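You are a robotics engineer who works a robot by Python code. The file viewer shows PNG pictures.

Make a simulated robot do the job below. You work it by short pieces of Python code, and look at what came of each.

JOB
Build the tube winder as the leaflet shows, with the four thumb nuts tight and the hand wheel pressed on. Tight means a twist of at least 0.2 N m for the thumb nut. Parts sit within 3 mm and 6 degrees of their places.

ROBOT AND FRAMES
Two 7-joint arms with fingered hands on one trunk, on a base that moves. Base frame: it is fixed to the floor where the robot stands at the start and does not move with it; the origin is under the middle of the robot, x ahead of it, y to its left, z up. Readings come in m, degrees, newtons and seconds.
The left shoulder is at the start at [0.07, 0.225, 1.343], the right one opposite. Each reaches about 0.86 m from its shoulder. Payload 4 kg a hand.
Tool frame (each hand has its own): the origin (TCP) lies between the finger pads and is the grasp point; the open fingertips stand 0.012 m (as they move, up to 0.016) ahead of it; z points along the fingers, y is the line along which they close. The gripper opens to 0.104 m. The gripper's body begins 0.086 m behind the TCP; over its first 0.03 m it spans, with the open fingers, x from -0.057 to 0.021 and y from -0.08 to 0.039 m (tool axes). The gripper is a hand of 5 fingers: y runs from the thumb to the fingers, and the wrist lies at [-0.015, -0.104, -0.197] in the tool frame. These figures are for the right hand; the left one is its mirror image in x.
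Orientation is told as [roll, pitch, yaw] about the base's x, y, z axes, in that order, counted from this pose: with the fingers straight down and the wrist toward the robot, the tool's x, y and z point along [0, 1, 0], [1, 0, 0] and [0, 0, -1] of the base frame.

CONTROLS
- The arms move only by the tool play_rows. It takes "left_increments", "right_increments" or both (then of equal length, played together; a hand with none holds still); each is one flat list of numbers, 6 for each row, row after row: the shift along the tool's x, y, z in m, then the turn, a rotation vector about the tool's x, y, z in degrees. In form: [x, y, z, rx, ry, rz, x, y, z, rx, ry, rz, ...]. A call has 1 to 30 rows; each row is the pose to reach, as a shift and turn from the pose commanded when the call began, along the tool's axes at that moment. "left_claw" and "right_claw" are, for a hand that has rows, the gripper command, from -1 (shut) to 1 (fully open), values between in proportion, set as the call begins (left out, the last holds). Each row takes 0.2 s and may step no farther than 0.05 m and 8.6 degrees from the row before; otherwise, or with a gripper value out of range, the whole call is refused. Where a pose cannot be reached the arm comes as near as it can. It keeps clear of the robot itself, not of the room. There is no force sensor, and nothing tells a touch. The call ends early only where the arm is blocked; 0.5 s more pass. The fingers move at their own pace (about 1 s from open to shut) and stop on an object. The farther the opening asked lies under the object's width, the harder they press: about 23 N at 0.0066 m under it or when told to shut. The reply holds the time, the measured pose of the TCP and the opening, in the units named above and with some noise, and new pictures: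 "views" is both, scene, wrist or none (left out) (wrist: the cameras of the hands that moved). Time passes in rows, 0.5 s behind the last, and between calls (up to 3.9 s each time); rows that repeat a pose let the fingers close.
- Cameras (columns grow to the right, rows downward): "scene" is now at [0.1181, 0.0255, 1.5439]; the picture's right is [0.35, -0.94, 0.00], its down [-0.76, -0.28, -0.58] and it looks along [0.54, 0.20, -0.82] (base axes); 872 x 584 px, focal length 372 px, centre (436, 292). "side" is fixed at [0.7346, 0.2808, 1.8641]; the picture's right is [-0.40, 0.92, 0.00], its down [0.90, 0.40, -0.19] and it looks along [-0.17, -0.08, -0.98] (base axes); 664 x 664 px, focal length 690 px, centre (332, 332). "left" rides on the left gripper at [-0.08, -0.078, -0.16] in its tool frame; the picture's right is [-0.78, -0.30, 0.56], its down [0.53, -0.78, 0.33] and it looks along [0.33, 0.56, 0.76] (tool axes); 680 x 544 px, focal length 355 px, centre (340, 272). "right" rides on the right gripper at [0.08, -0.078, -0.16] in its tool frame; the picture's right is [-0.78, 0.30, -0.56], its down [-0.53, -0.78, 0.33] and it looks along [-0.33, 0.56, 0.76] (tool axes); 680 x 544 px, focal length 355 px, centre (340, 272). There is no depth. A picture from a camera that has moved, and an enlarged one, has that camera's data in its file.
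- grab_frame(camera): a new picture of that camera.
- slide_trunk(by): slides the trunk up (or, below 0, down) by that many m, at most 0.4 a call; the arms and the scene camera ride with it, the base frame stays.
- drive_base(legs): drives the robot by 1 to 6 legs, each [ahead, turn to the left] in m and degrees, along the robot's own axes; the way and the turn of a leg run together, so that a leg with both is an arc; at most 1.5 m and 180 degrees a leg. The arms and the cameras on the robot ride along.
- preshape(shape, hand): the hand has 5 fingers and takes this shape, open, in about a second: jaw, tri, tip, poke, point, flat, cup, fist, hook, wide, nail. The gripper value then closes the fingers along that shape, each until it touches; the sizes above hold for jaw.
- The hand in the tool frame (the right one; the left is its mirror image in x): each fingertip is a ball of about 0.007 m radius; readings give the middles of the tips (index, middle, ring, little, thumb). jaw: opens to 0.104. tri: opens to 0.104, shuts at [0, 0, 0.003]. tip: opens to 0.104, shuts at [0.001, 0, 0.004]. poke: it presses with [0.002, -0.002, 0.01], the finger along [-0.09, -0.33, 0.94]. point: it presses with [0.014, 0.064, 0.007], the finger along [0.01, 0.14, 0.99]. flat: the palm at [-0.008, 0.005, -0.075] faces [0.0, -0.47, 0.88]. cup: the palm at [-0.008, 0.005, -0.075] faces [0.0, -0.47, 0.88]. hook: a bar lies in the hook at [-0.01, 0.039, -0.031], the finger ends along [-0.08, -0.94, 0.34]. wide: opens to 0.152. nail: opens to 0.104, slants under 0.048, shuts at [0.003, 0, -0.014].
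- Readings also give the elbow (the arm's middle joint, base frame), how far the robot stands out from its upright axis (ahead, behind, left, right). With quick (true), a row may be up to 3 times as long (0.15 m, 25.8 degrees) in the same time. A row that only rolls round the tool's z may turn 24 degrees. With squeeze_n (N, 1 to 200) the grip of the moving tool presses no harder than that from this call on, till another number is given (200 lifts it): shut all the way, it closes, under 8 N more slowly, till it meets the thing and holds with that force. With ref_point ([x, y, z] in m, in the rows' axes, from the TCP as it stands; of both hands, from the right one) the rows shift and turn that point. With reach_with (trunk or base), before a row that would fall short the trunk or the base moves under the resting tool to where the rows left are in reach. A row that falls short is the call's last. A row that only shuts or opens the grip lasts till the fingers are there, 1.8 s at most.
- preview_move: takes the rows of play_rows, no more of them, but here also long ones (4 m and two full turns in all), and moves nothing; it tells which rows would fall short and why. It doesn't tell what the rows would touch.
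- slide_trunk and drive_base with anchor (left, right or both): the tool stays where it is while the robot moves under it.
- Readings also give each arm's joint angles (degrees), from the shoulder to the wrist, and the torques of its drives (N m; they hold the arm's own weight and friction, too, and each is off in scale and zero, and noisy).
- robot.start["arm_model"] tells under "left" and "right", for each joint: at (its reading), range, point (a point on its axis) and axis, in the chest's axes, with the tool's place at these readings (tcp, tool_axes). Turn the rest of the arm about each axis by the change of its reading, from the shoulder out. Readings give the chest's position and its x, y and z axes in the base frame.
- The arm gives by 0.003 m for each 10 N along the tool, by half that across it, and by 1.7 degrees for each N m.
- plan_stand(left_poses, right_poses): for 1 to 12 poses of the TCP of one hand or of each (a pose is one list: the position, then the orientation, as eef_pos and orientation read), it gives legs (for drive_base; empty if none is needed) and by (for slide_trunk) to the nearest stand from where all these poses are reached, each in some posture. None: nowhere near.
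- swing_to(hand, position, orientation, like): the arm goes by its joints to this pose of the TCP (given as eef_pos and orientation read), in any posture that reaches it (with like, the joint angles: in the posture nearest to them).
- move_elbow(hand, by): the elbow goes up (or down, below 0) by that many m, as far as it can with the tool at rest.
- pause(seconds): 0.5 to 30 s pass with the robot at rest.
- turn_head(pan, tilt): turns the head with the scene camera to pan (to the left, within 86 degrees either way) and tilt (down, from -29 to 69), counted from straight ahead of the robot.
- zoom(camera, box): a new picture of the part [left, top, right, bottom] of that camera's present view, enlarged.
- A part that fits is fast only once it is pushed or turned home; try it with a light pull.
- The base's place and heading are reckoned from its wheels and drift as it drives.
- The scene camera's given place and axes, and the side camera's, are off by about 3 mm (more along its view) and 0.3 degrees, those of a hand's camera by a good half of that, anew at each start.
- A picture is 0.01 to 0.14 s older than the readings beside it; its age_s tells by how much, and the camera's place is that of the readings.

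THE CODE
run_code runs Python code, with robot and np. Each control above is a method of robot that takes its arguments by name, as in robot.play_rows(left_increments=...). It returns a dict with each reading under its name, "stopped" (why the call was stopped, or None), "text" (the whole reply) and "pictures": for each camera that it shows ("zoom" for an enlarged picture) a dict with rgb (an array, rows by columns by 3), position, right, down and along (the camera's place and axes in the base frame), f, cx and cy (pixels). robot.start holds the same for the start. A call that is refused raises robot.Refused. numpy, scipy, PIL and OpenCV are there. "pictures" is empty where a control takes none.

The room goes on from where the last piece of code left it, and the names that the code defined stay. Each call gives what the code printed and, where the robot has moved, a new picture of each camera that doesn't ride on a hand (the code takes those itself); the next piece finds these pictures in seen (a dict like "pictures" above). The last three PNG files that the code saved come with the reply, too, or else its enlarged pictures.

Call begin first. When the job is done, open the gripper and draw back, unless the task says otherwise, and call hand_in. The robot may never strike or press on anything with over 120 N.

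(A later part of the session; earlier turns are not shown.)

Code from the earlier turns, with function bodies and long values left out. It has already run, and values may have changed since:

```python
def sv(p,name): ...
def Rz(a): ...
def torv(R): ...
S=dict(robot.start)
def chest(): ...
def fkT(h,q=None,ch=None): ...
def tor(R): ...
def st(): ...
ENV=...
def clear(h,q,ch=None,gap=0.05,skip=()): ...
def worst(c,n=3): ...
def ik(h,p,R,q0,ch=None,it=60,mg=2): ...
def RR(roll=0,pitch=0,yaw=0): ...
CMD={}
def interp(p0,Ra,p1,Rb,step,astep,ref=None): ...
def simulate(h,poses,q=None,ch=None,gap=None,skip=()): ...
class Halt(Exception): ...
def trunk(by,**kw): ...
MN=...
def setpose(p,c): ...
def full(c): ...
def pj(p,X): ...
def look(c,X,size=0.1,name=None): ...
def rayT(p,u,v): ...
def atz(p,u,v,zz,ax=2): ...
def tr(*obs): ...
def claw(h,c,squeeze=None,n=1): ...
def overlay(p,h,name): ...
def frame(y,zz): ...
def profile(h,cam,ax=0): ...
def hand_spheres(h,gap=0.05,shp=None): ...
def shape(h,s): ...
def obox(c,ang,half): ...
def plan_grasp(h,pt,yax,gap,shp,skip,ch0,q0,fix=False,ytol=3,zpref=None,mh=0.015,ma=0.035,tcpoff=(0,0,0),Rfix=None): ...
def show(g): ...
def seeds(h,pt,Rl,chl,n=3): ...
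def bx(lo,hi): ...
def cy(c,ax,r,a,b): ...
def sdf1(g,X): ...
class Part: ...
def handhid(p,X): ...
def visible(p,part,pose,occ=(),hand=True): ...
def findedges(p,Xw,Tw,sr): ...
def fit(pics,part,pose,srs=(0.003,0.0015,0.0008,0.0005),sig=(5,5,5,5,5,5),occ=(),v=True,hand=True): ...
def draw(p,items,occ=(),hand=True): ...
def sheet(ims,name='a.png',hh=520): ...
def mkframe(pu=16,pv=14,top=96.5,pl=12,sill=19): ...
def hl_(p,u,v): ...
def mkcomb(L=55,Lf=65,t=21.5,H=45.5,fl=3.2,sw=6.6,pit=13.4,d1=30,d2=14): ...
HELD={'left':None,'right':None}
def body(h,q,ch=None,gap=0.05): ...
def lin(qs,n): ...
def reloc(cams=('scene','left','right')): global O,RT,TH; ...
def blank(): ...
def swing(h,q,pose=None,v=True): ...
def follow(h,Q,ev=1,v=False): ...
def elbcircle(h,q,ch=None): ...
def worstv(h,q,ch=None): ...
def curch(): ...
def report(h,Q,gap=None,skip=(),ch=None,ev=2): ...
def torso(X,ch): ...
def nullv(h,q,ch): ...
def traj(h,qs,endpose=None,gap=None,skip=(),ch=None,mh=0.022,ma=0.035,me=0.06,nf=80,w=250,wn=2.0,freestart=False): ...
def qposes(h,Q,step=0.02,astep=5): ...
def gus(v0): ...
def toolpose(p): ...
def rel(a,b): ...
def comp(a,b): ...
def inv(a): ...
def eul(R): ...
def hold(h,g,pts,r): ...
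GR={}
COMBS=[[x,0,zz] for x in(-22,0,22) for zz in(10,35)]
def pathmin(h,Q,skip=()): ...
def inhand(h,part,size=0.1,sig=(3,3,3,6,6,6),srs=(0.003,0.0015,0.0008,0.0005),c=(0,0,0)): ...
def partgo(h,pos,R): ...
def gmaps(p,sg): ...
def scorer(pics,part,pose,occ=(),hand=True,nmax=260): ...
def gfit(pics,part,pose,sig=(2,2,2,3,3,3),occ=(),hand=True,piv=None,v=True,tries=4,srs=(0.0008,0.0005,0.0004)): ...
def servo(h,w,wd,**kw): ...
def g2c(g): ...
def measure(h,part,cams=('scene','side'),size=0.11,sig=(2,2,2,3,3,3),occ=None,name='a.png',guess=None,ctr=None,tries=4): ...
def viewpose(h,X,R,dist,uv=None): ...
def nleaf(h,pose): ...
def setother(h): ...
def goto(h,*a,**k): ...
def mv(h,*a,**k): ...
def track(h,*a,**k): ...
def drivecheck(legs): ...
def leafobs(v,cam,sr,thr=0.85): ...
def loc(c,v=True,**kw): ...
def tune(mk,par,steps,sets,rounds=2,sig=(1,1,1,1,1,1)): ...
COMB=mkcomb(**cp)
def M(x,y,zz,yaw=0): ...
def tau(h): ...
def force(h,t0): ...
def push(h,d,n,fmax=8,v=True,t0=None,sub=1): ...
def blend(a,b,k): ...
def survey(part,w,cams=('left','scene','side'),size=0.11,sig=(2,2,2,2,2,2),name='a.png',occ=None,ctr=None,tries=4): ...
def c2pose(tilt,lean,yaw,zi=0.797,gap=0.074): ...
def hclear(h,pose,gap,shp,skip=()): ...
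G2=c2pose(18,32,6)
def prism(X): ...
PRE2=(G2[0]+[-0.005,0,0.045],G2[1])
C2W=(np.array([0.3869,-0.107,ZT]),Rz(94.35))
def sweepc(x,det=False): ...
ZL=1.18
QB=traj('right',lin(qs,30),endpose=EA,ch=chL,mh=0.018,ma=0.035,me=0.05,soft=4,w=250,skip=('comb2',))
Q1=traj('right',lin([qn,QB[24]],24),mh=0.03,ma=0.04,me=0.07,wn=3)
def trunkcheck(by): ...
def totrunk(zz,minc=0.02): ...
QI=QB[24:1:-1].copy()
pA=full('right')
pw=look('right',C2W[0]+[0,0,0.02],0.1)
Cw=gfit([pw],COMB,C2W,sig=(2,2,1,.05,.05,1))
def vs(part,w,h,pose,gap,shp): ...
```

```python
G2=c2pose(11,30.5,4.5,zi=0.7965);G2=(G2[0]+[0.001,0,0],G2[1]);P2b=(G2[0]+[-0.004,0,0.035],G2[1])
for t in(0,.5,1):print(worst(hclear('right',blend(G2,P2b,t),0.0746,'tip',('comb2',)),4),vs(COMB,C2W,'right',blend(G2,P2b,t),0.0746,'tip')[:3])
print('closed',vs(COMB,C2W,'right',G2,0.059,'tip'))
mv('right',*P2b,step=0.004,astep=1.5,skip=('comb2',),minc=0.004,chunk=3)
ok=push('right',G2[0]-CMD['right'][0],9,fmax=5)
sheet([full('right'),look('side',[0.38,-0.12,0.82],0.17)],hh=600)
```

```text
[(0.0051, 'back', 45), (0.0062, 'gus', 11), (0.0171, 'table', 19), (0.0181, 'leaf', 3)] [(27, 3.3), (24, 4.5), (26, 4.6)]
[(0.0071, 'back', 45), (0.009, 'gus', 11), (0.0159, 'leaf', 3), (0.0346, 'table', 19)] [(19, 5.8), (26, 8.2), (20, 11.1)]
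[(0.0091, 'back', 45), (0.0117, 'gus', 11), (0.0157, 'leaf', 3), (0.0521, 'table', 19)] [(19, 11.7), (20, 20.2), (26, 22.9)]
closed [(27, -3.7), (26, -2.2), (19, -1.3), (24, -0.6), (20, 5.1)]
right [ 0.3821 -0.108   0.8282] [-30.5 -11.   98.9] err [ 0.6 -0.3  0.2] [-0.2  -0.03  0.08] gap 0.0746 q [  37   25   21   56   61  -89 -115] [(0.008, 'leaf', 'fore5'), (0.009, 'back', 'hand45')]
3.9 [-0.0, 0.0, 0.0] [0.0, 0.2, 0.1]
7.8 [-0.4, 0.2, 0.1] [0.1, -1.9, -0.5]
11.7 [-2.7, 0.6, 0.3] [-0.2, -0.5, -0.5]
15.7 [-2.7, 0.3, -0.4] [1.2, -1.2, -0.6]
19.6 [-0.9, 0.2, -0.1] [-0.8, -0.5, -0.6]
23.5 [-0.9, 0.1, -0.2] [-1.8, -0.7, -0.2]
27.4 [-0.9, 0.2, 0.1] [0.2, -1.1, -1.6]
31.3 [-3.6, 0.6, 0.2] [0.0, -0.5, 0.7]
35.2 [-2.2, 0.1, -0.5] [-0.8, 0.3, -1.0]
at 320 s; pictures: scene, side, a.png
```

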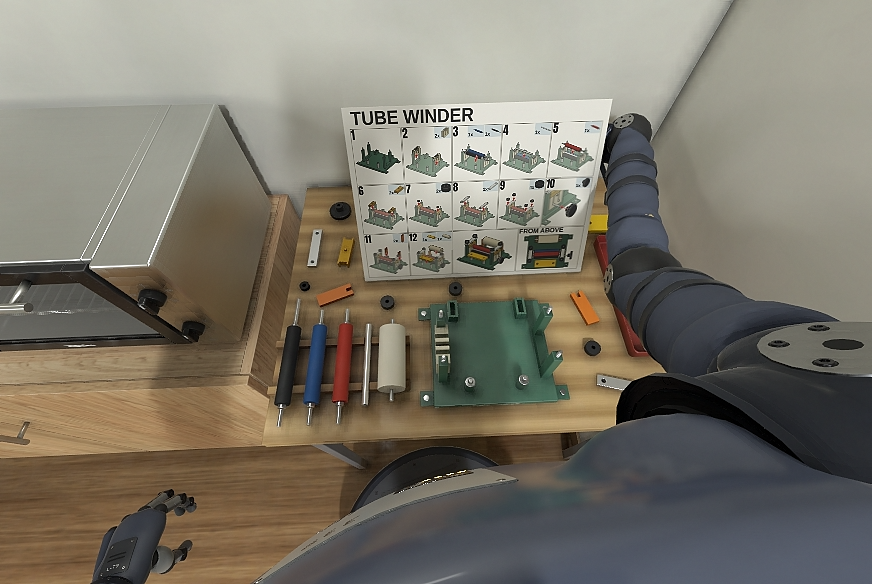

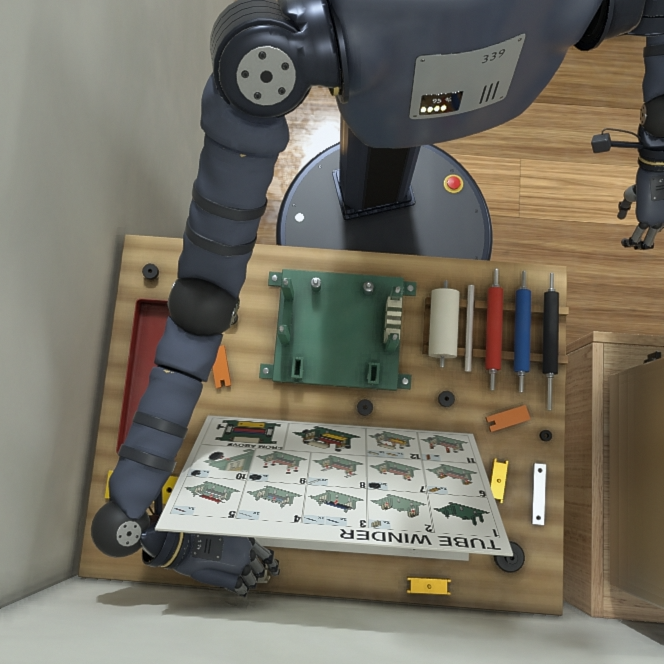

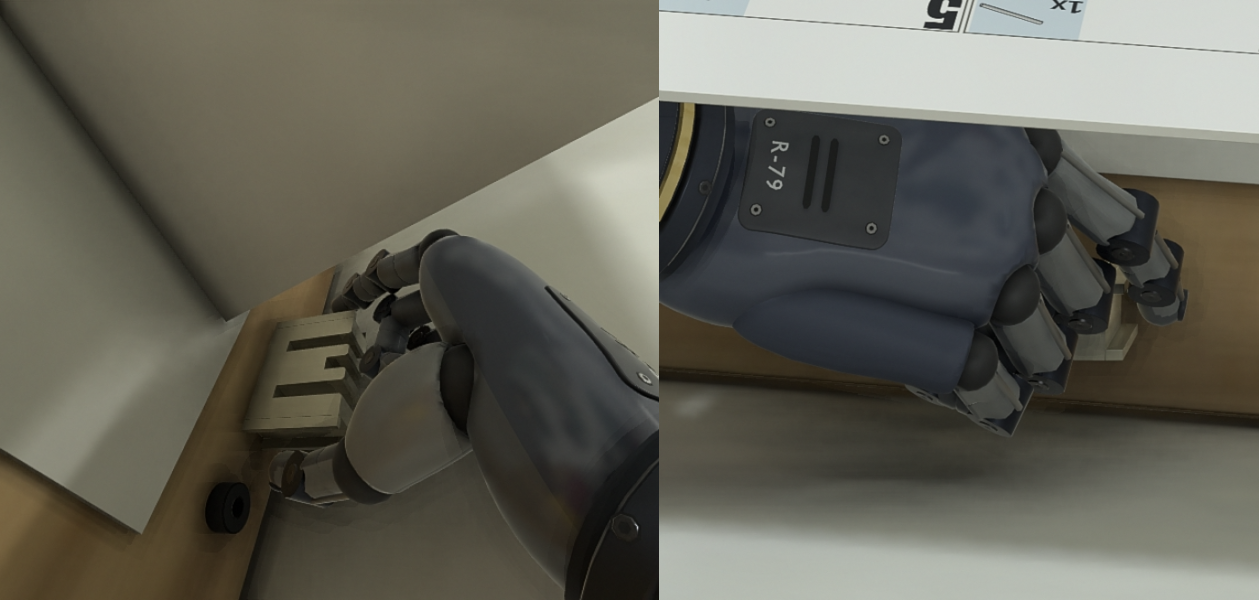

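```python
pw=look('right',C2W[0]+[0,0,0.02],0.1);Cw=gfit([pw],COMB,C2W,sig=(2,2,1.5,.05,.05,1));tp=toolpose(pw);g=rel(Cw,tp)
ft=np.array(S['right_fingertips']);print('tips in comb frame',((g[0]+ft[[0,4]]@g[1].T)*1000).round(1))
mv('right',d=[0.0012,0,0],free=False,check=False)
print(claw('right',-1,squeeze=12,n=3),S['right_fingertips'])
push('right',[-0.001,0,0.009],3,fmax=6)
GR['right']=rel(G2,C2W);tp=toolpose(full('right'));w=comp(tp,GR['right']);pw=look('right',w[0]+[0,0,0.02],0.1);Cw=gfit([pw],COMB,w,sig=(3,3,3,5,5,5),tries=6);GR['right']=rel(tp,Cw)
sheet([draw(pw,[(COMB,Cw)]),full('right'),look('side',[0.38,-0.12,0.82],0.17)])
```

```text
gfit [ 387.5 -107.2  757.4] [-0.  -0.  94.1] scores [0.54, 0.54, 0.53, 0.53] final 0.53
tips in comb frame [[ 43.1   4.4  37.2]
 [-43.5  -1.6  21.8]]
right [ 0.3872 -0.108   0.7932] [-30.5 -11.   98.9] err [-0.2  0.9 -0.4] [-0.18 -0.03  0.07] gap 0.0746 q [  38   25   21   49   61  -86 -121] [(0.002, 'comb2', 'hand27'), (0.005, 'back', 'hand45')]
0.0511 [[0.0012, 0.0309, 0.0037], [-0.0085, -0.0027, -0.0517], [-0.0253, -0.0071, -0.0604], [-0.0357, -0.0072, -0.0658], [0.0005, -0.0355, 0.003]]
3.0 [-0.0, 0.0, -0.0] [0.3, -0.5, -0.2]
6.0 [-2.0, -0.3, 0.2] [-0.5, -0.6, -1.6]
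9.1 [-0.4, -0.3, -0.9] [-1.1, 0.1, -0.9]
gfit [ 389.6 -108.1  768.1] [-2.18 -2.64 98.  ] scores [0.6, 0.59, 0.59, 0.59, 0.59, 0.59] final 0.59
at 324 s; pictures: scene, side, a.png
```

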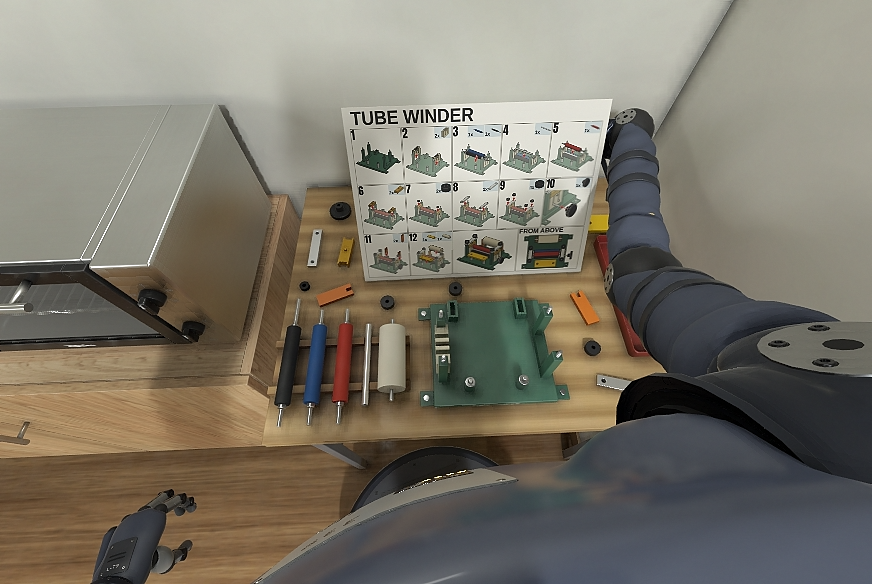

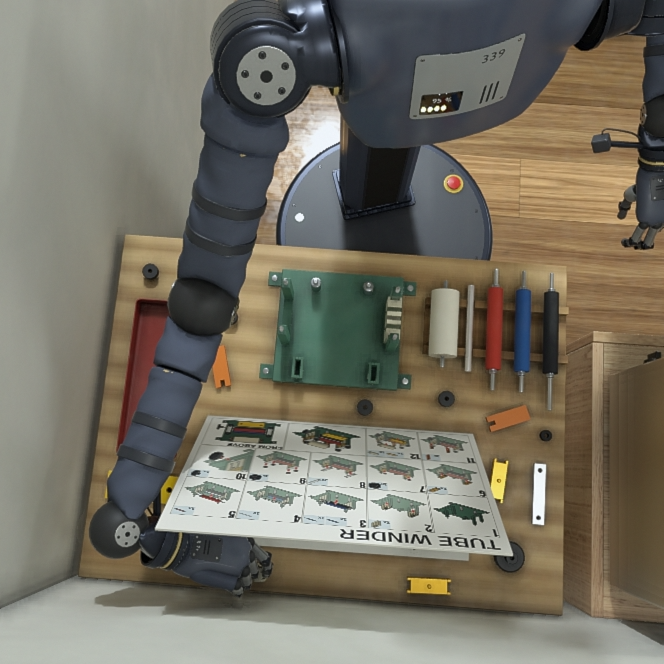

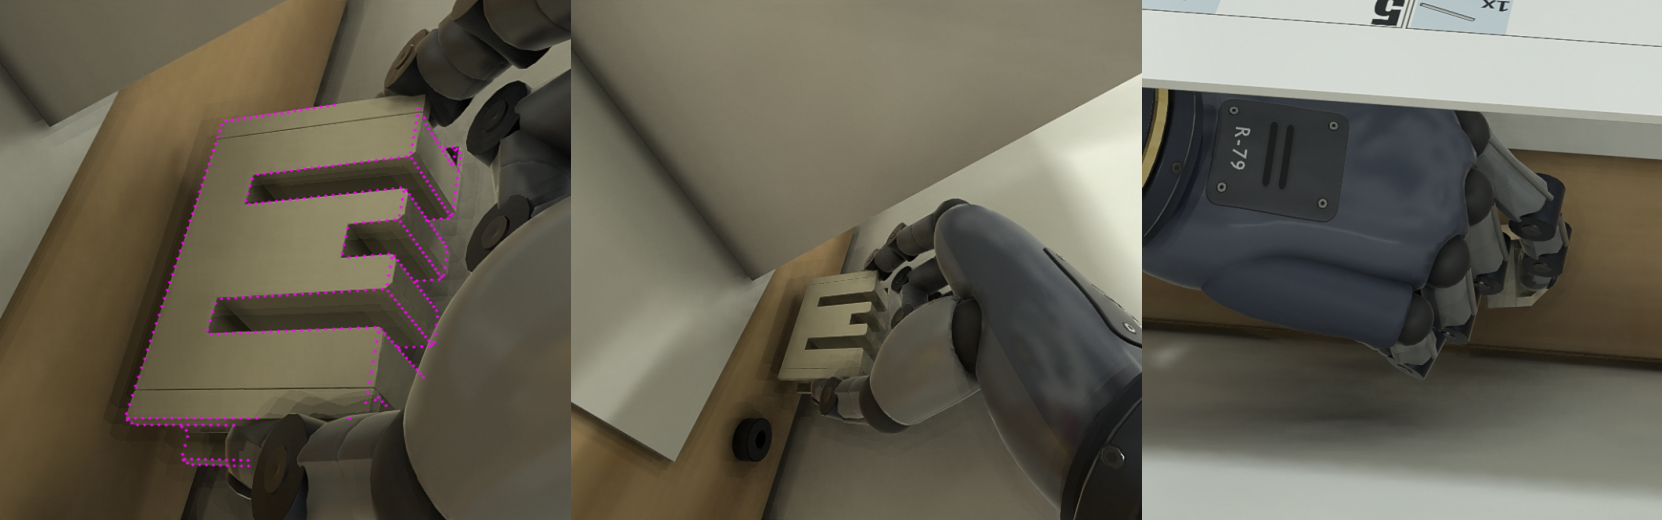

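```python
hold('right',GR['right'],[[x,0,zz] for x in(-24,0,24) for zz in(9,37)],13);ENV.pop('comb2')
ENV['spacerB']=obox([0.3836,-0.1705,0.763],0,[0.009,0.009,0.006])
mv('right',*P2b,step=0.005,check=False,free=False);mv('right',*PRE2,step=0.005,astep=1.5,minc=0.004,free=False)
qn=np.array(S['right_joint angles']);Qo=QB[:25].copy();Qo[0]=qn
Qo=traj('right',Qo,mh=0.022,ma=0.035,me=0.05,soft=4);print(pathmin('right',Qo))
track('right',Qo,step=0.012,astep=3,chunk=5,minc=0.006,v=False);st()
g2,im=inhand('right',COMB,c=(0,0,0.022));sheet([im])
```

```text
right [ 0.382  -0.108   0.8282] [-30.5 -11.   98.8] err [-0.2 -0.5 -1. ] [-0.2  -0.03  0.18] gap 0.05 q [  36   25   21   57   61  -89 -115] [(0.01, 'back', 'hand45'), (0.01, 'leaf', 'fore5')]
right [ 0.38   -0.1084  0.834 ] [-32.  -18.  100.4] err [ 0.1 -0.3  0.6] [-0.02  0.09 -0.09] gap 0.05 q [  37   26   24   52   66  -91 -118] [(0.012, 'back', 'hand45'), (0.013, 'gus', 'hand11')]
(np.float64(6.715363559882478e-07), [(0.013, 'back', 'hand45'), (0.014, 'gus', 'hand11'), (0.022, 'spacerB', 'held')], array([ 21.,  29.,  38., 118.,  37., -83., -71.]))
t 342.1 chest [-0.3456  0.088   1.1792] head 17.69 stopped None
left [-0.2421  0.5011  0.6796] [-0.2 -5.2 14.9] gap 0.0379 tri q [-60.7, 33.2, 12.5, 120.5, 20.8, -19.8, 13.3] elb [-0.623  0.428  1.026]
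right [ 0.3101 -0.2725  1.0775] [-56.2  -9.4  53.2] gap 0.0498 tip q [21.5, 28.0, 38.5, 117.6, 37.0, -83.3, -72.4] elb [-0.048 -0.226  0.918]
inhand [13.2 -7.3 29.7] [-152.64   -7.14   86.64] moved [-0.8  0.3  0.3] [-0.5 -1.1 -0.1]
at 342 s; pictures: scene, side, a.png
```

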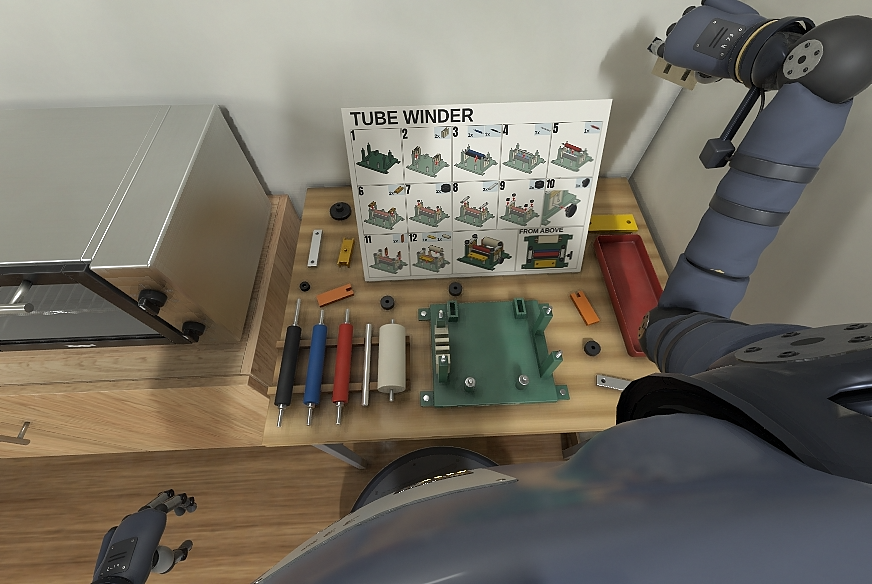

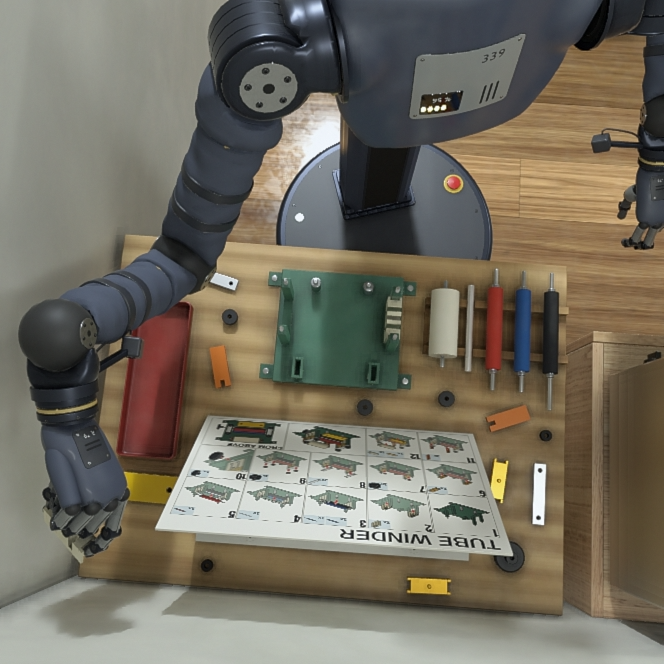

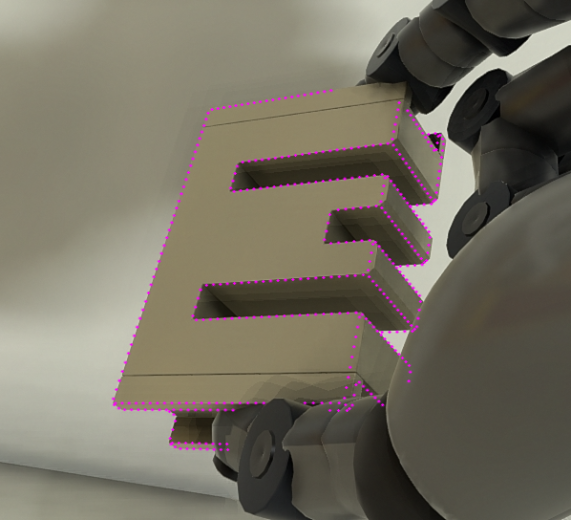

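```python
hold('right',g2,[[x,0,zz] for x in(-24,0,24) for zz in(9,37)],13)
totrunk(1.42)
res=[]
for yaw in(20,40,55,70,90):
    for pos in([0.0,0.0],[0.0,-0.015],[0.0,0.015],[-0.015,0],[0.015,0]):
        tp=partgo('right',[*pos,0.770],Rz(yaw));res.append((worst(hclear('right',tp,0.07,'tip',('plate','table','other')),1)[0],yaw,pos))
print(sorted(res,reverse=True)[:6])
```

```text
trunk by 0.241 (0.06, 'rwall', 'hand0')
t 347.1 chest [-0.3465  0.0887  1.4177] head 17.69 stopped None
left [-0.2404  0.5013  0.9196] [-0.1 -5.2 14.9] gap 0.0379 tri q [-61.1, 33.3, 12.8, 121.0, 20.8, -20.0, 13.5] elb [-0.622  0.43   1.27 ]
right [ 0.3113 -0.2713  1.3191] [-56.3  -9.4  53.2] gap 0.0498 tip q [22.2, 28.0, 38.6, 117.6, 36.8, -84.0, -72.6] elb [-0.042 -0.224  1.159]
trunk stopped: None
[((0.0199, 'postL', 22), 70, [0.015, 0]), ((0.0188, 'pins', 18), 70, [0.0, 0.0]), ((0.0176, 'socks', 26), 55, [0.015, 0]), ((0.0163, 'postR', 15), 90, [0.015, 0]), ((0.0163, 'postR', 15), 90, [0.0, 0.0]), ((0.0163, 'postR', 15), 90, [-0.015, 0])]
at 347 s; pictures: scene, side
```

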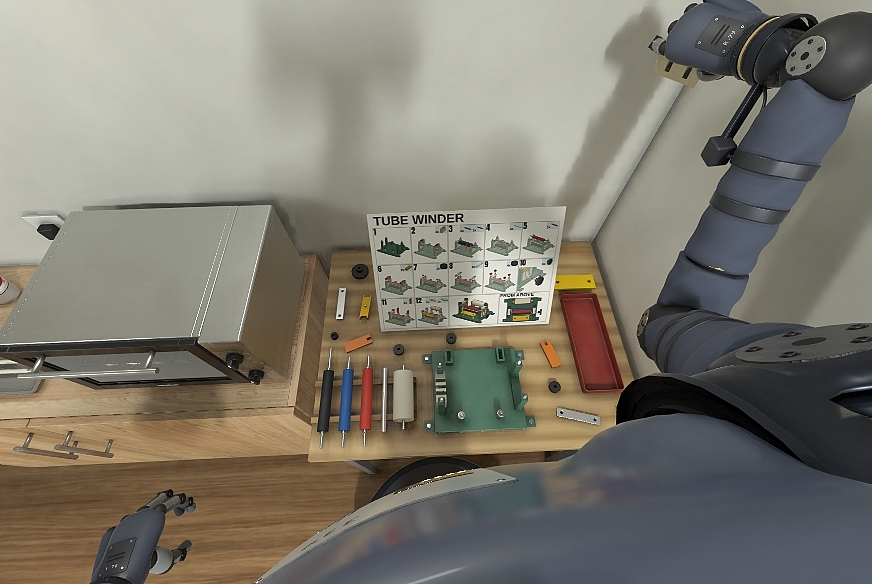

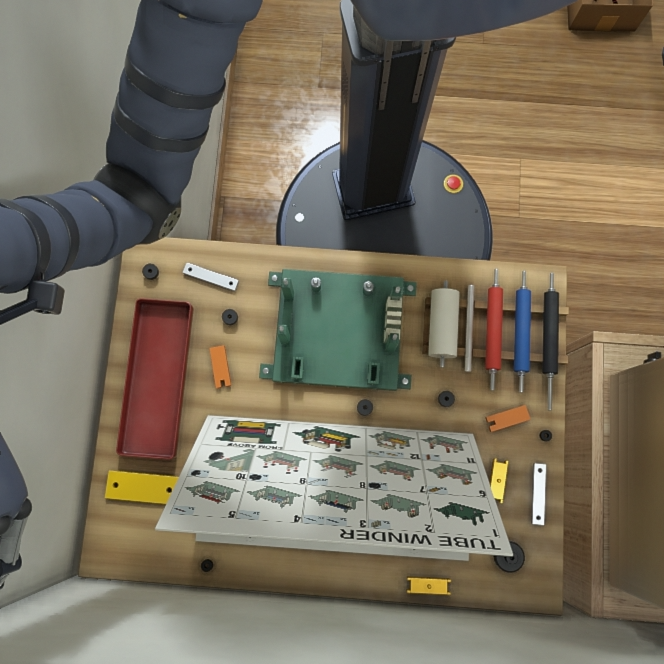

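```python
TGT=(np.array([0.008,0.0,0.770]),Rz(62));tp=partgo('right',TGT[0]+[0,0,0.04],TGT[1])
Q=goto('right',tp,via=[(np.array([0.2,0.0,1.2]),RR(-55,-10,85)),partgo('right',TGT[0]+[0.02,0,0.16],TGT[1])],dry=True,me=0.07);report('right',Q,ev=5)
e,w_,q=pathmin('right',Q)
if e<0.002 and w_[0][0]>0.015:
    track('right',Q,step=0.025,astep=6,chunk=5,endpose=tp,v=False);w=measure('right',COMB,cams=('scene','side'))
```

```text
plan right n 20 cost 38 ik 0.0 [(0.025, 'postL', 'hand22'), (0.035, 'postR', 'hand17')] qend [-36  13 -11 105   9 -16 -41]
0 [ 0.309 -0.273  1.32 ] [-56.  -9.  53.] plan elb [-0.04 -0.23  1.16] | mn [ 22  28  39 118  37 -84 -73] [-0.04 -0.23  1.16] [(0.06, 'rwall', 'hand0'), (0.072, 'back', 'held')] -0.43
5 [ 0.306 -0.253  1.225] [-57.  10.  40.] plan elb [-0.07 -0.21  1.14] | mn [ 16  25  21 117   6 -84 -64] [-0.07 -0.21  1.14] [(0.079, 'back', 'held'), (0.083, 'rwall', 'held')] -0.4
10 [ 0.303 -0.179  1.186] [-73.   9.  42.] plan elb [-0.14 -0.19  1.11] | mn [  5  17   8 120 -14 -63 -58] [-0.14 -0.19  1.11] [(0.077, 'back', 'held'), (0.111, 'gus', 'hand22')] -0.37
15 [ 0.246 -0.044  1.098] [-70.  -3.  64.] plan elb [-0.23 -0.2   1.1 ] | mn [-12  14  -2 121  -9 -34 -52] [-0.24 -0.19  1.1 ] [(0.05, 'gus', 'held'), (0.05, 'leaf', 'held')] -0.35
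20 [0.008 0.003 0.843] [-27.  -8.  62.] plan elb [-0.35 -0.23  1.15] | mn [-36  13 -11 105   9 -16 -41] [-0.36 -0.22  1.15] [(0.025, 'postL', 'hand22'), (0.035, 'postR', 'hand17')] -0.33
gfit [  7.1   0.7 809.7] [-0.29  0.05 62.07] scores [0.59, 0.59, 0.59, 0.59] final 0.55
at 359 s; pictures: scene, side, a.png
```

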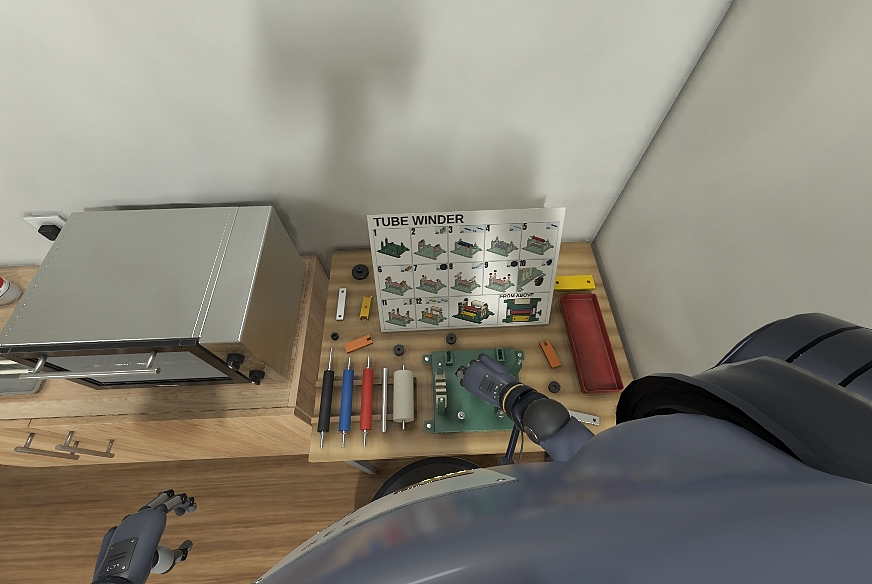

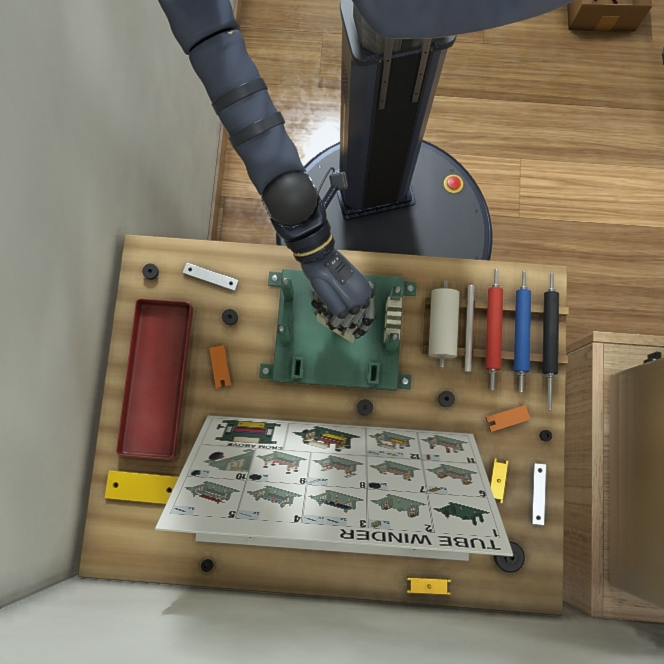

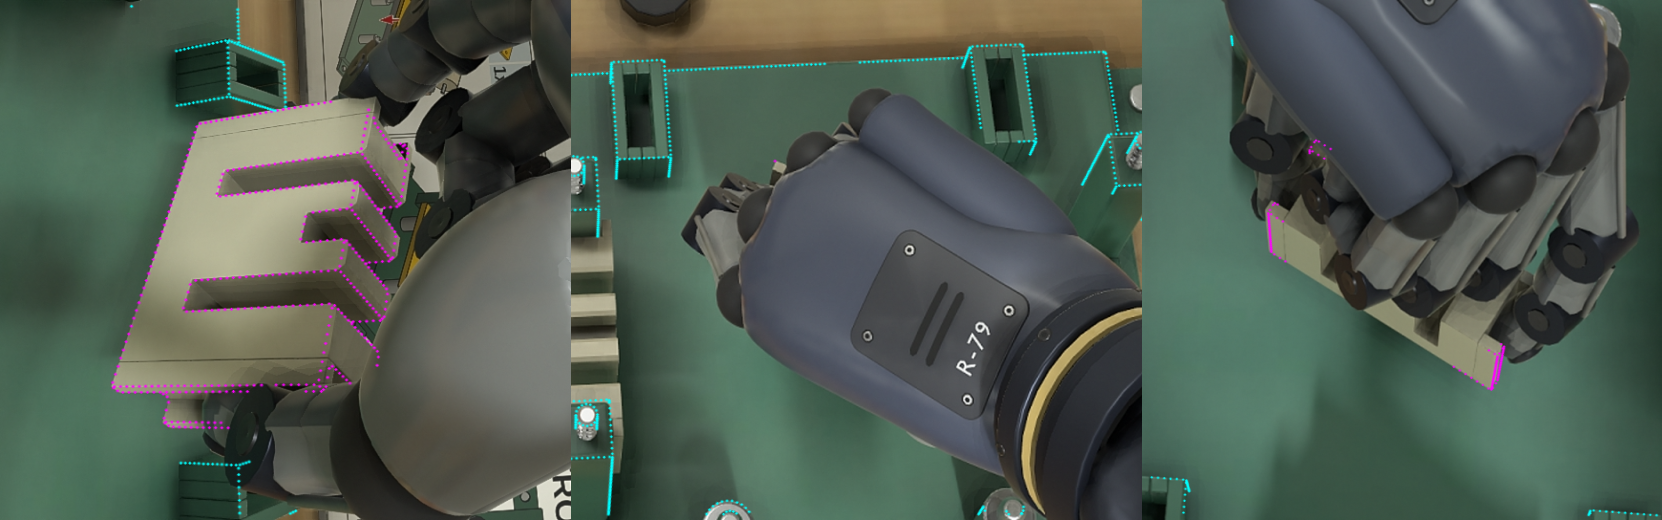

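```python
servo('right',w,(TGT[0]+[0,0,0.005],TGT[1]),check=True,skip=('plate','table'))
push('right',[0,0,-0.0055],4,fmax=3.5)
claw('right',g2c(0.076),n=2);HELD['right']=None
mv('right',d=[-0.005,0,0.06],step=0.01,free=False);mv('right',d=[-0.01,0,0.06],step=0.02)
ENV['cmb']=obox([*TGT[0][:2],0.793],62,[0.033,0.011,0.024]);setother('right')
for o in[(20,-40,5),(0,-35,0),(10,-30,-15),(0,-20,10),(10,-45,-20)]:
    vp=viewpose('right',[-0.009,-0.084,0.85],RR(*o),0.33);q,e,b=simulate('right',interp(*CMD['right'],*vp,0.02,5));print(o,vp[0].round(3),comp(vp,MN['right'])[0].round(3),nleaf('right',vp),q.round(),round(e,3),worst(b,1))
```

```text
right [0.0088 0.0025 0.8085] [-26.9  -7.9  62.2] err [ 0.9 -1.7 -1.2] [-0.22 -0.35 -0.09] gap 0.0497 q [-33  14 -13  96   8 -10 -39] [(0.027, 'postL', 'hand22'), (0.029, 'pins', 'hand18')]
1.4 [-0.0, 0.0, -0.0] [1.8, -1.9, 1.3]
2.8 [-0.1, 1.6, -1.2] [1.5, -1.5, 0.2]
4.1 [-0.4, 1.5, -0.3] [0.9, -2.0, -0.6]
5.5 [3.0, 0.6, -0.4] [0.5, -1.8, 1.0]
right [0.0038 0.0025 0.863 ] [-26.9  -7.9  62.2] err [-0.1 -0.6 -1.3] [-0.26 -0.22  0.12] gap 0.0719 q [-38  13 -11 110   8 -18 -40] [(0.024, 'postL', 'hand24'), (0.027, 'postR', 'hand17')]
right [-0.0062  0.0023  0.923 ] [-26.9  -7.9  62.2] err [-0.  -1.2 -0.1] [-0.31 -0.3   0.11] gap 0.0719 q [-44  13  -9 123   7 -27 -40] [(0.052, 'postR', 'hand19'), (0.056, 'postL', 'hand26')]
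(20, -40, 5) [-0.097 -0.212  0.921] [-0.272 -0.207  1.007] 115 [-63.  40. -12.  90.  42.  60.   7.] 0.0 [(-0.051, 'rwall', 'up6')]
(0, -35, 0) [-0.121 -0.156  0.957] [-0.276 -0.076  1.043] 106 [-64. -21.  26. 110. -30.  36.  37.] 0.016 [(0.038, 'postR', 'hand19')]
(10, -30, -15) [-0.126 -0.154  0.953] [-0.26  -0.065  1.063] 88 [-64. -21.  23. 111. -23.  29.  41.] 0.026 [(0.038, 'postR', 'hand19')]
(0, -20, 10) [-0.076 -0.169  0.982] [-0.216 -0.113  1.106] 104 [-64. -15.  31. 129.  83. -27. -73.] 0.0 [(0.045, 'postR', 'hand19')]
(10, -45, -20) [-0.153 -0.135  0.925] [-0.302 -0.027  0.991] 87 [-64.   5. -12.  95.  45.  65. -21.] 0.0 [(0.032, 'postR', 'hand19')]
at 368 s; pictures: scene, side
```

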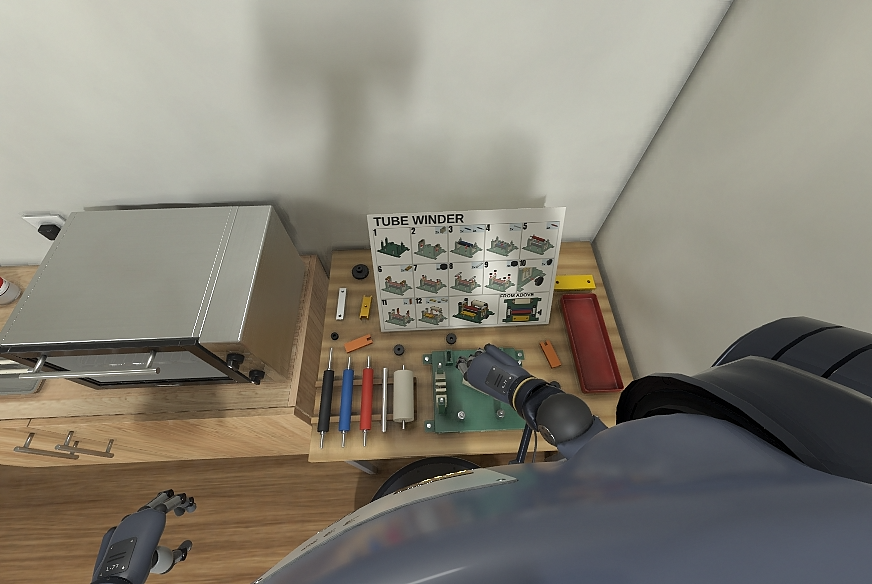

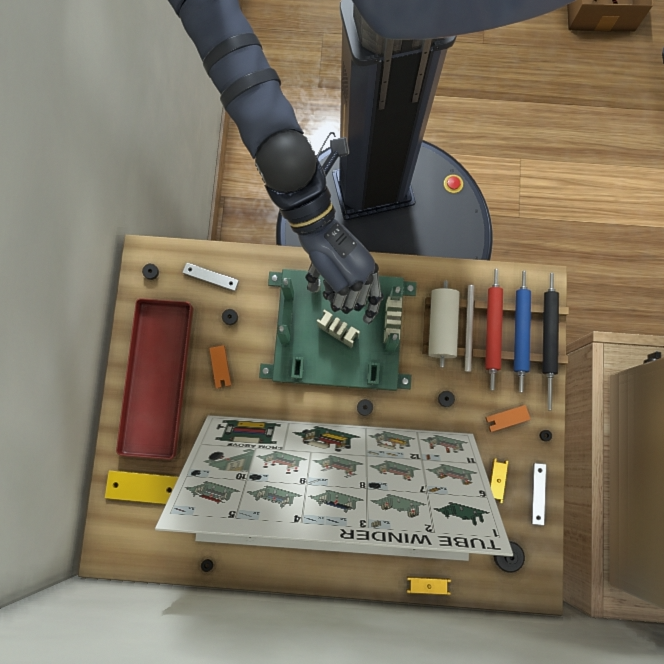

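```python
shape('right','jaw');claw('right',g2c(0.038))
vp=viewpose('left',[-0.009,-0.03,0.85],RR(-10,-40,-20),0.38);goto('left',vp)
w=survey(COMB,TGT,sig=(2,2,1,.05,.05,3),cams=('left','scene','side'))
yaw=eul(w[1])[2]-90;Rg=RR(0,0,yaw);gp=w[0]+[0,0,0.0375]+Rg@[-0.002,0,0]
goto('right',(gp+[0,0,0.045],Rg),via=[(gp+[0,0,0.13],RR(0,0,10))],dry=True);report('right',goto.Q,ev=4)
```

```text
plan left n 10 cost 114 ik 0.0 [(0.056, 'oven', 'hand29'), (0.073, 'rack', 'hand19')] qend [-35  22 -41 111   6   6  -6]
gfit [  8.   -0.  770.7] [ 0.02 -0.01 62.07] scores [0.77, 0.77, 0.77, 0.77] final 0.76
plan right n 20 cost 121 ik 0.0 [(0.01, 'postR', 'hand45'), (0.029, 'cmb', 'hand26')] qend [-21  15 -31 107 -36 -77  87]
0 [-0.005  0.002  0.923] [-27.  -8.  62.] plan elb [-0.39 -0.23  1.17] | mn [-44  13  -9 123   7 -26 -40] [-0.39 -0.23  1.17] [(0.059, 'postL', 'hand26'), (0.063, 'postR', 'hand19')] -0.36
4 [0.036 0.089 0.979] [ 15. -19.  41.] plan elb [-0.3  -0.24  1.13] | mn [-28  18  -8 122  42 -39 -19] [-0.3  -0.24  1.13] [(0.083, 'rwall', 'up6'), (0.088, 'postL', 'hand19')] -0.35
8 [0.027 0.107 0.986] [40.  6. 35.] plan elb [-0.23 -0.22  1.11] | mn [-14  18  -7 115  52 -67   7] [-0.23 -0.21  1.11] [(0.083, 'other', 'hand19'), (0.09, 'postL', 'hand47')] -0.34
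12 [0.058 0.057 0.947] [23. 33. 11.] plan elb [-0.17 -0.2   1.11] | mn [ -3  18 -11 109  31 -89  37] [-0.18 -0.19  1.1 ] [(0.066, 'postL', 'hand33'), (0.11, 'cmb', 'hand40')] -0.31
16 [ 0.092 -0.001  0.906] [ -4.  17. -24.] plan elb [-0.18 -0.19  1.1 ] | mn [ -3  16 -20 107  -6 -93  61] [-0.18 -0.18  1.1 ] [(0.072, 'postR', 'hand47'), (0.076, 'postL', 'hand19')] -0.27
20 [ 0.007 -0.002  0.853] [ -0.  -0. -28.] plan elb [-0.28 -0.21  1.11] | mn [-21  15 -31 107 -36 -77  87] [-0.28 -0.2   1.11] [(0.01, 'postR', 'hand45'), (0.029, 'cmb', 'hand26')] -0.26
at 376 s; pictures: scene, side, a.png
```

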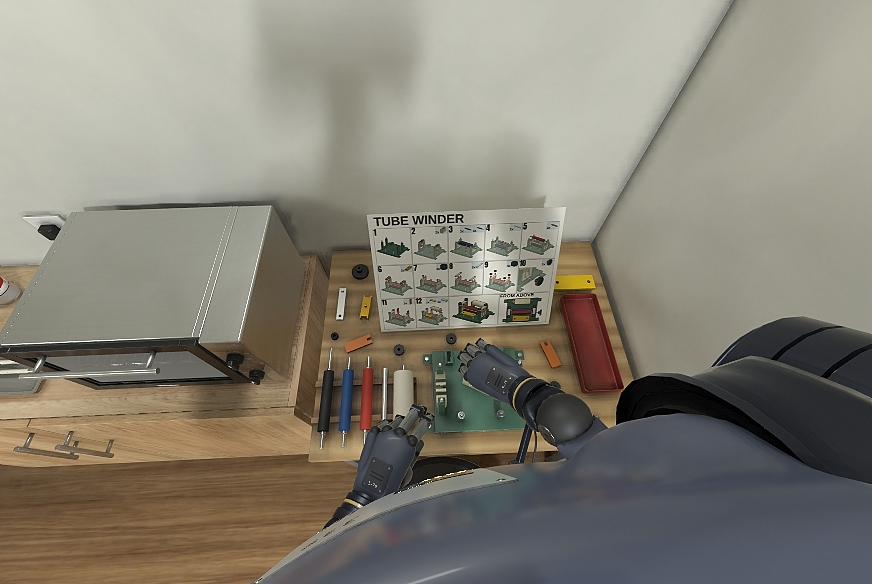

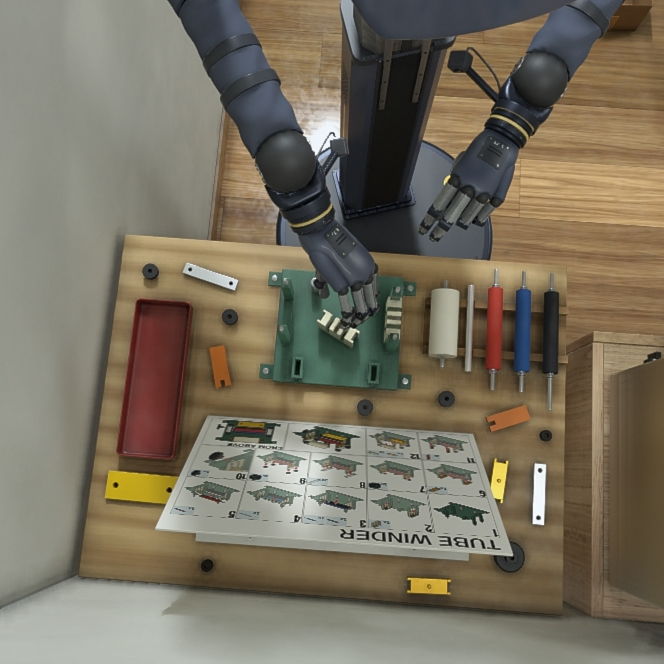

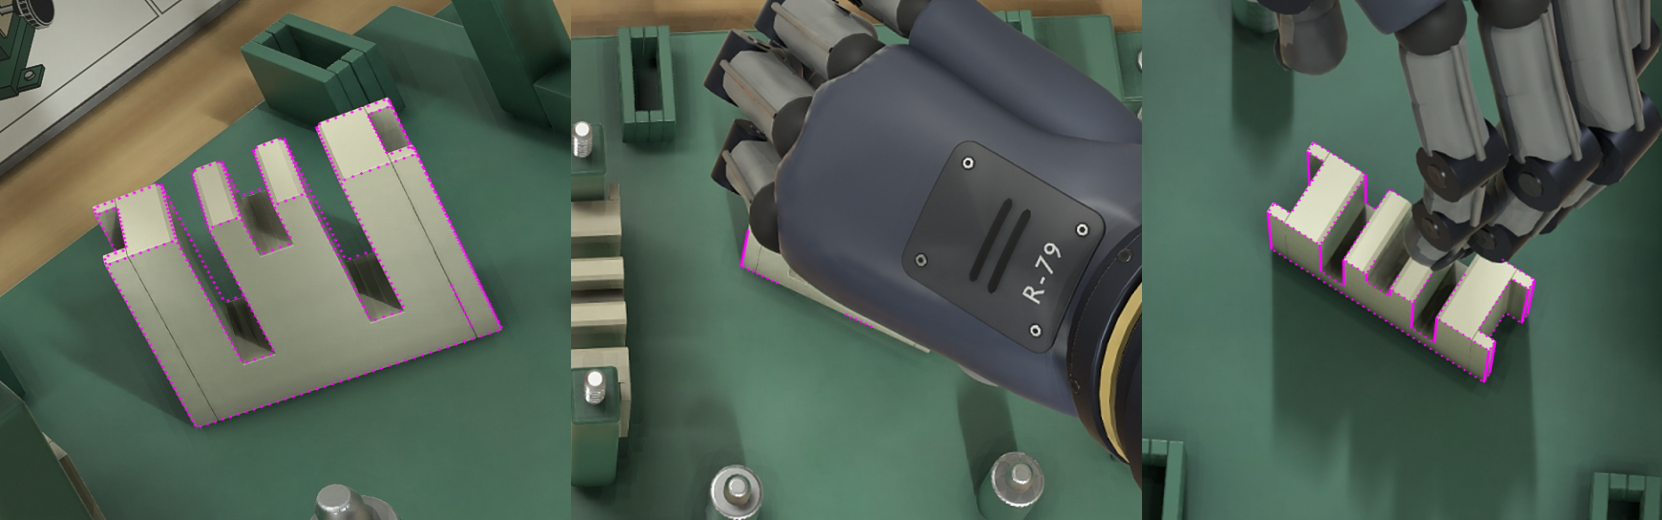

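```python
track('right',goto.Q,step=0.025,astep=6,chunk=5,endpose=(gp+[0,0,0.045],Rg),minc=0.006,v=False);ENV.pop('cmb')
def truego(h,pose,**kw):
    loc(h,v=False);tp=toolpose(full(h));d=tp[0]-CMD[h][0];print('true-cmd',(d*1000).round(1),torv(tp[1]@CMD[h][1].T).round(2));return mv(h,pose[0]-d,pose[1],**kw)
truego('right',(gp,Rg),step=0.008,minc=0.003)
print(claw('right',g2c(0.0165),squeeze=200,n=3),S['right_fingertips'])
GR['right']=rel((gp,Rg),w);mv('right',d=[0,0,0.02],step=0.005,free=False,minc=0.002);hold('right',GR['right'],COMBS,13)
mv('right',d=[0,0,0.10],step=0.015,free=False,minc=0.002)
tp=partgo('right',*M(0,-84,135,180));print(tor(tp[1]))
tp=partgo('right',M(0,-84,135)[0],Rz(0.24+180) if abs(tor(partgo('right',*M(0,-84,135,180))[1])[2]-90)<20 else Rz(0.24));print(tor(tp[1]))
Q=goto('right',tp,dry=True,me=0.08,mh=0.018);report('right',Q,ev=4)
```

```text
true-cmd [ 0.3 -1.8  0.5] [-0.14  0.04  0.08]
right [ 0.0068 -0.0001  0.8078] [ -0.   -0.  -27.9] err [ 0.4 -1.1  0.6] [-0.14 -0.04  0.06] gap 0.0387 q [-19  12 -31  97 -39 -70  90] [(0.006, 'postR', 'hand43'), (0.026, 'plate', 'hand26')]
0.0183 [[0.0055, 0.0158, 0.004], [-0.0108, 0.0163, 0.003], [-0.0271, 0.0148, -0.0003], [-0.0428, 0.0131, -0.0126], [0.0004, -0.0157, 0.0029]]
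right [ 0.0068 -0.0001  0.8278] [ -0.   -0.  -27.9] err [-0.4 -0.7  0.1] [-0.21  0.01  0.05] gap 0.0166 q [-20  13 -31 102 -38 -74  89] [(0.01, 'postR', 'hand43'), (0.031, 'other', 'hand3')]
right [ 0.0068 -0.0001  0.9278] [ -0.   -0.  -27.9] err [-0.9 -1.5 -0.8] [-0.12 -0.04  0.05] gap 0.0166 q [-22  14 -30 122 -36 -88  78] [(0.049, 'postL', 'held'), (0.05, 'postR', 'held')]
[-0.0136 -0.0207 90.2398]
[-0.0095 -0.0163 90.2395]
plan right n 35 cost 4355 ik 0.0 [(-0.062, 'rwall', 'up6'), (0.001, 'postR', 'hand7')] qend [  66   75 -128  116   90   -7  -52]
0 [ 0.007 -0.001  0.928] [ -0.  -0. -28.] plan elb [-0.29 -0.21  1.12] | mn [-22  14 -30 122 -36 -88  78] [-0.29 -0.21  1.12] [(0.049, 'postL', 'held'), (0.05, 'postR', 'held')] -0.27
4 [ 0.089 -0.06   0.946] [ 21.  17. -42.] plan elb [-0.28 -0.24  1.13] | mn [-23  20  -2 123   2 -74  83] [-0.27 -0.24  1.13] [(0.049, 'postR', 'held'), (0.076, 'rwall', 'up6')] -0.37
8 [ 0.116 -0.191  0.898] [ 39.  30. -63.] plan elb [-0.32 -0.24  1.14] | mn [-31  17  21 106  26 -49  88] [-0.32 -0.25  1.14] [(0.059, 'leaf', 'held'), (0.071, 'rwall', 'up6')] -0.41
12 [ 0.125 -0.186  0.862] [ 56.  27. -55.] plan elb [-0.32 -0.25  1.14] | mn [-31  17  15  92  37 -19  79] [-0.32 -0.25  1.14] [(0.037, 'tray', 'hand45'), (0.038, 'leaf', 'held')] -0.38
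16 [0.122 0.114 0.842] [53. 15.  6.] plan elb [-0.07 -0.26  1.17] | mn [ 18  39 -66  76  53  -3  66] [-0.07 -0.26  1.17] [(0.003, 'rack', 'held'), (0.011, 'leaf', 'hand43')] -0.26
20 [ 0.109 -0.044  0.845] [13. 30. 33.] plan elb [ 0.07 -0.25  1.32] | mn [  72   42 -137   84   83  -19   40] [ 0.08 -0.23  1.33] [(0.014, 'leaf', 'hand43'), (0.017, 'socks', 'held')] -0.3
24 [ 0.08  -0.137  0.845] [ 8. 54. 28.] plan elb [ 0.06 -0.25  1.3 ] | mn [  68   43 -134   71  109  -44   15] [ 0.07 -0.24  1.31] [(0.02, 'postR', 'held'), (0.023, 'leaf', 'hand42')] -0.29
28 [ 0.066 -0.171  0.836] [18. 53. 61.] plan elb [ 0.06 -0.25  1.3 ] | mn [  65   43 -133   70  106  -46   -9] [ 0.07 -0.24  1.3 ] [(0.03, 'leaf', 'hand42'), (0.033, 'tray', 'held')] -0.29
32 [ 0.114 -0.096  0.814] [ -4.  26. 112.] plan elb [ 0.06 -0.25  1.3 ] | mn [  68   43 -136   84   79  -19  -45] [ 0.07 -0.24  1.31] [(0.012, 'plate', 'held'), (0.014, 'leaf', 'held')] -0.3
35 [-0.006 -0.083  0.931] [-0. -0. 90.] plan elb [-0.01 -0.37  1.38] | mn [  66   75 -128  116   90   -7  -52] [-0.03 -0.38  1.37] [(-0.062, 'rwall', 'up6'), (0.018, 'postR', 'held')] -0.4
at 396 s; pictures: scene, side
```

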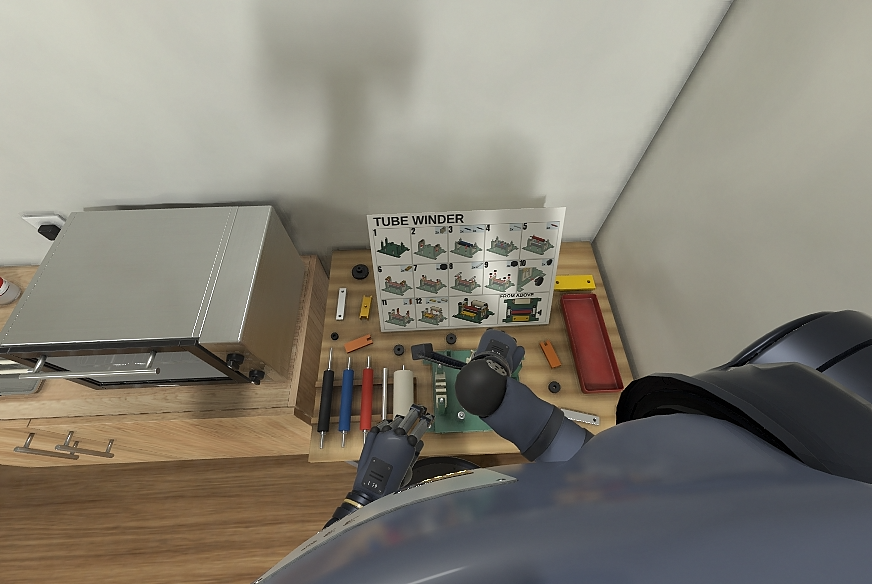

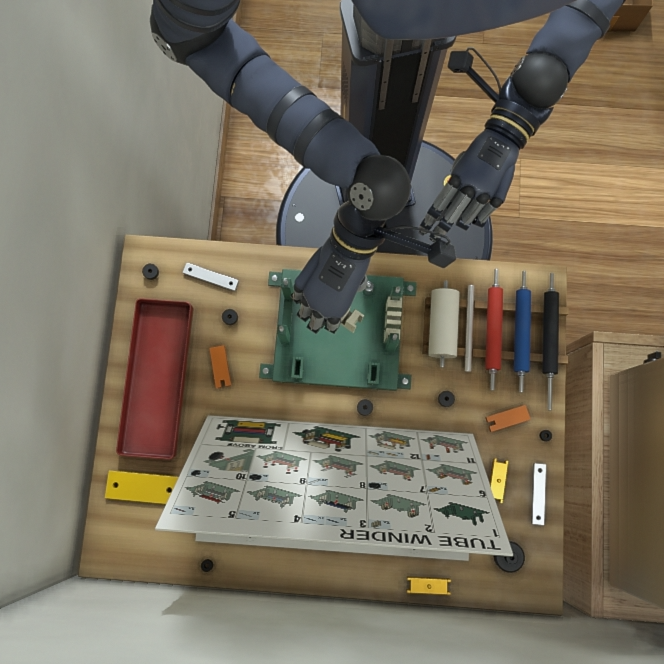

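```python
def family(h,pose,q0,n=14,st_=8,gap=0.02,ch=None):
    out=[];q0,e=ik(h,*pose,q0,ch)
    for sg in(-1,1):
        q=q0.copy()
        for i in range(n):
            if sg==1 or i:out.append((sg*i,q.copy()))
            q,e=ik(h,*pose,q+sg*st_*nullv(h,q,ch or chest()),ch)
            if e>1e-3:break
    return sorted(out,key=lambda a:a[0])
setother('right');nh=len(hand_spheres('right',0.02)[1])
for k,q in family('right',tp,[-35,15,10,115,55,-65,-70],8):
    X,r,n=body('right',q,None,0.02);print(k,q.round(),fkT('right',q)[2][3].round(3),round((ENV['rwall'](X)-r).min(),3),round((torso(X[nh+3:],chest())-r[nh+3:]).min(),3))
```

```text
-7 [ -17.   -4.   31.  116.   43. -105.  -95.] [-0.293 -0.119  1.1  ] 0.151 -0.009
-6 [ -20.    0.   28.  116.   47. -101.  -91.] [-0.297 -0.143  1.103] 0.151 0.005
-5 [-22.   4.  25. 116.  50. -98. -88.] [-0.3   -0.167  1.108] 0.151 0.016
-4 [-24.   8.  22. 116.  53. -94. -85.] [-0.301 -0.192  1.114] 0.126 0.028
-3 [-25.  13.  19. 116.  56. -90. -82.] [-0.3   -0.217  1.122] 0.101 0.04
-2 [-27.  17.  16. 116.  59. -86. -80.] [-0.297 -0.241  1.131] 0.077 0.052
-1 [-28.  22.  13. 116.  61. -81. -77.] [-0.291 -0.265  1.142] 0.053 0.064
0 [-29.  27.  10. 116.  64. -77. -75.] [-0.284 -0.287  1.154] 0.031 0.076
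1 [-30.  31.   8. 116.  66. -72. -72.] [-0.274 -0.308  1.167] 0.01 0.087
2 [-31.  36.   4. 116.  68. -67. -70.] [-0.263 -0.328  1.181] -0.01 0.098
3 [-31.  41.   1. 116.  70. -63. -68.] [-0.25  -0.345  1.196] -0.027 0.109
4 [-31.  46.  -2. 116.  72. -58. -66.] [-0.235 -0.361  1.212] -0.043 0.118
5 [-30.  50.  -6. 116.  74. -53. -65.] [-0.219 -0.374  1.227] -0.056 0.127
6 [-29.  55.  -9. 116.  76. -48. -63.] [-0.202 -0.384  1.243] -0.066 0.134
7 [-28.  59. -14. 116.  77. -44. -61.] [-0.186 -0.392  1.257] -0.074 0.141
at 396 s; pictures: none, as the robot has not moved
```

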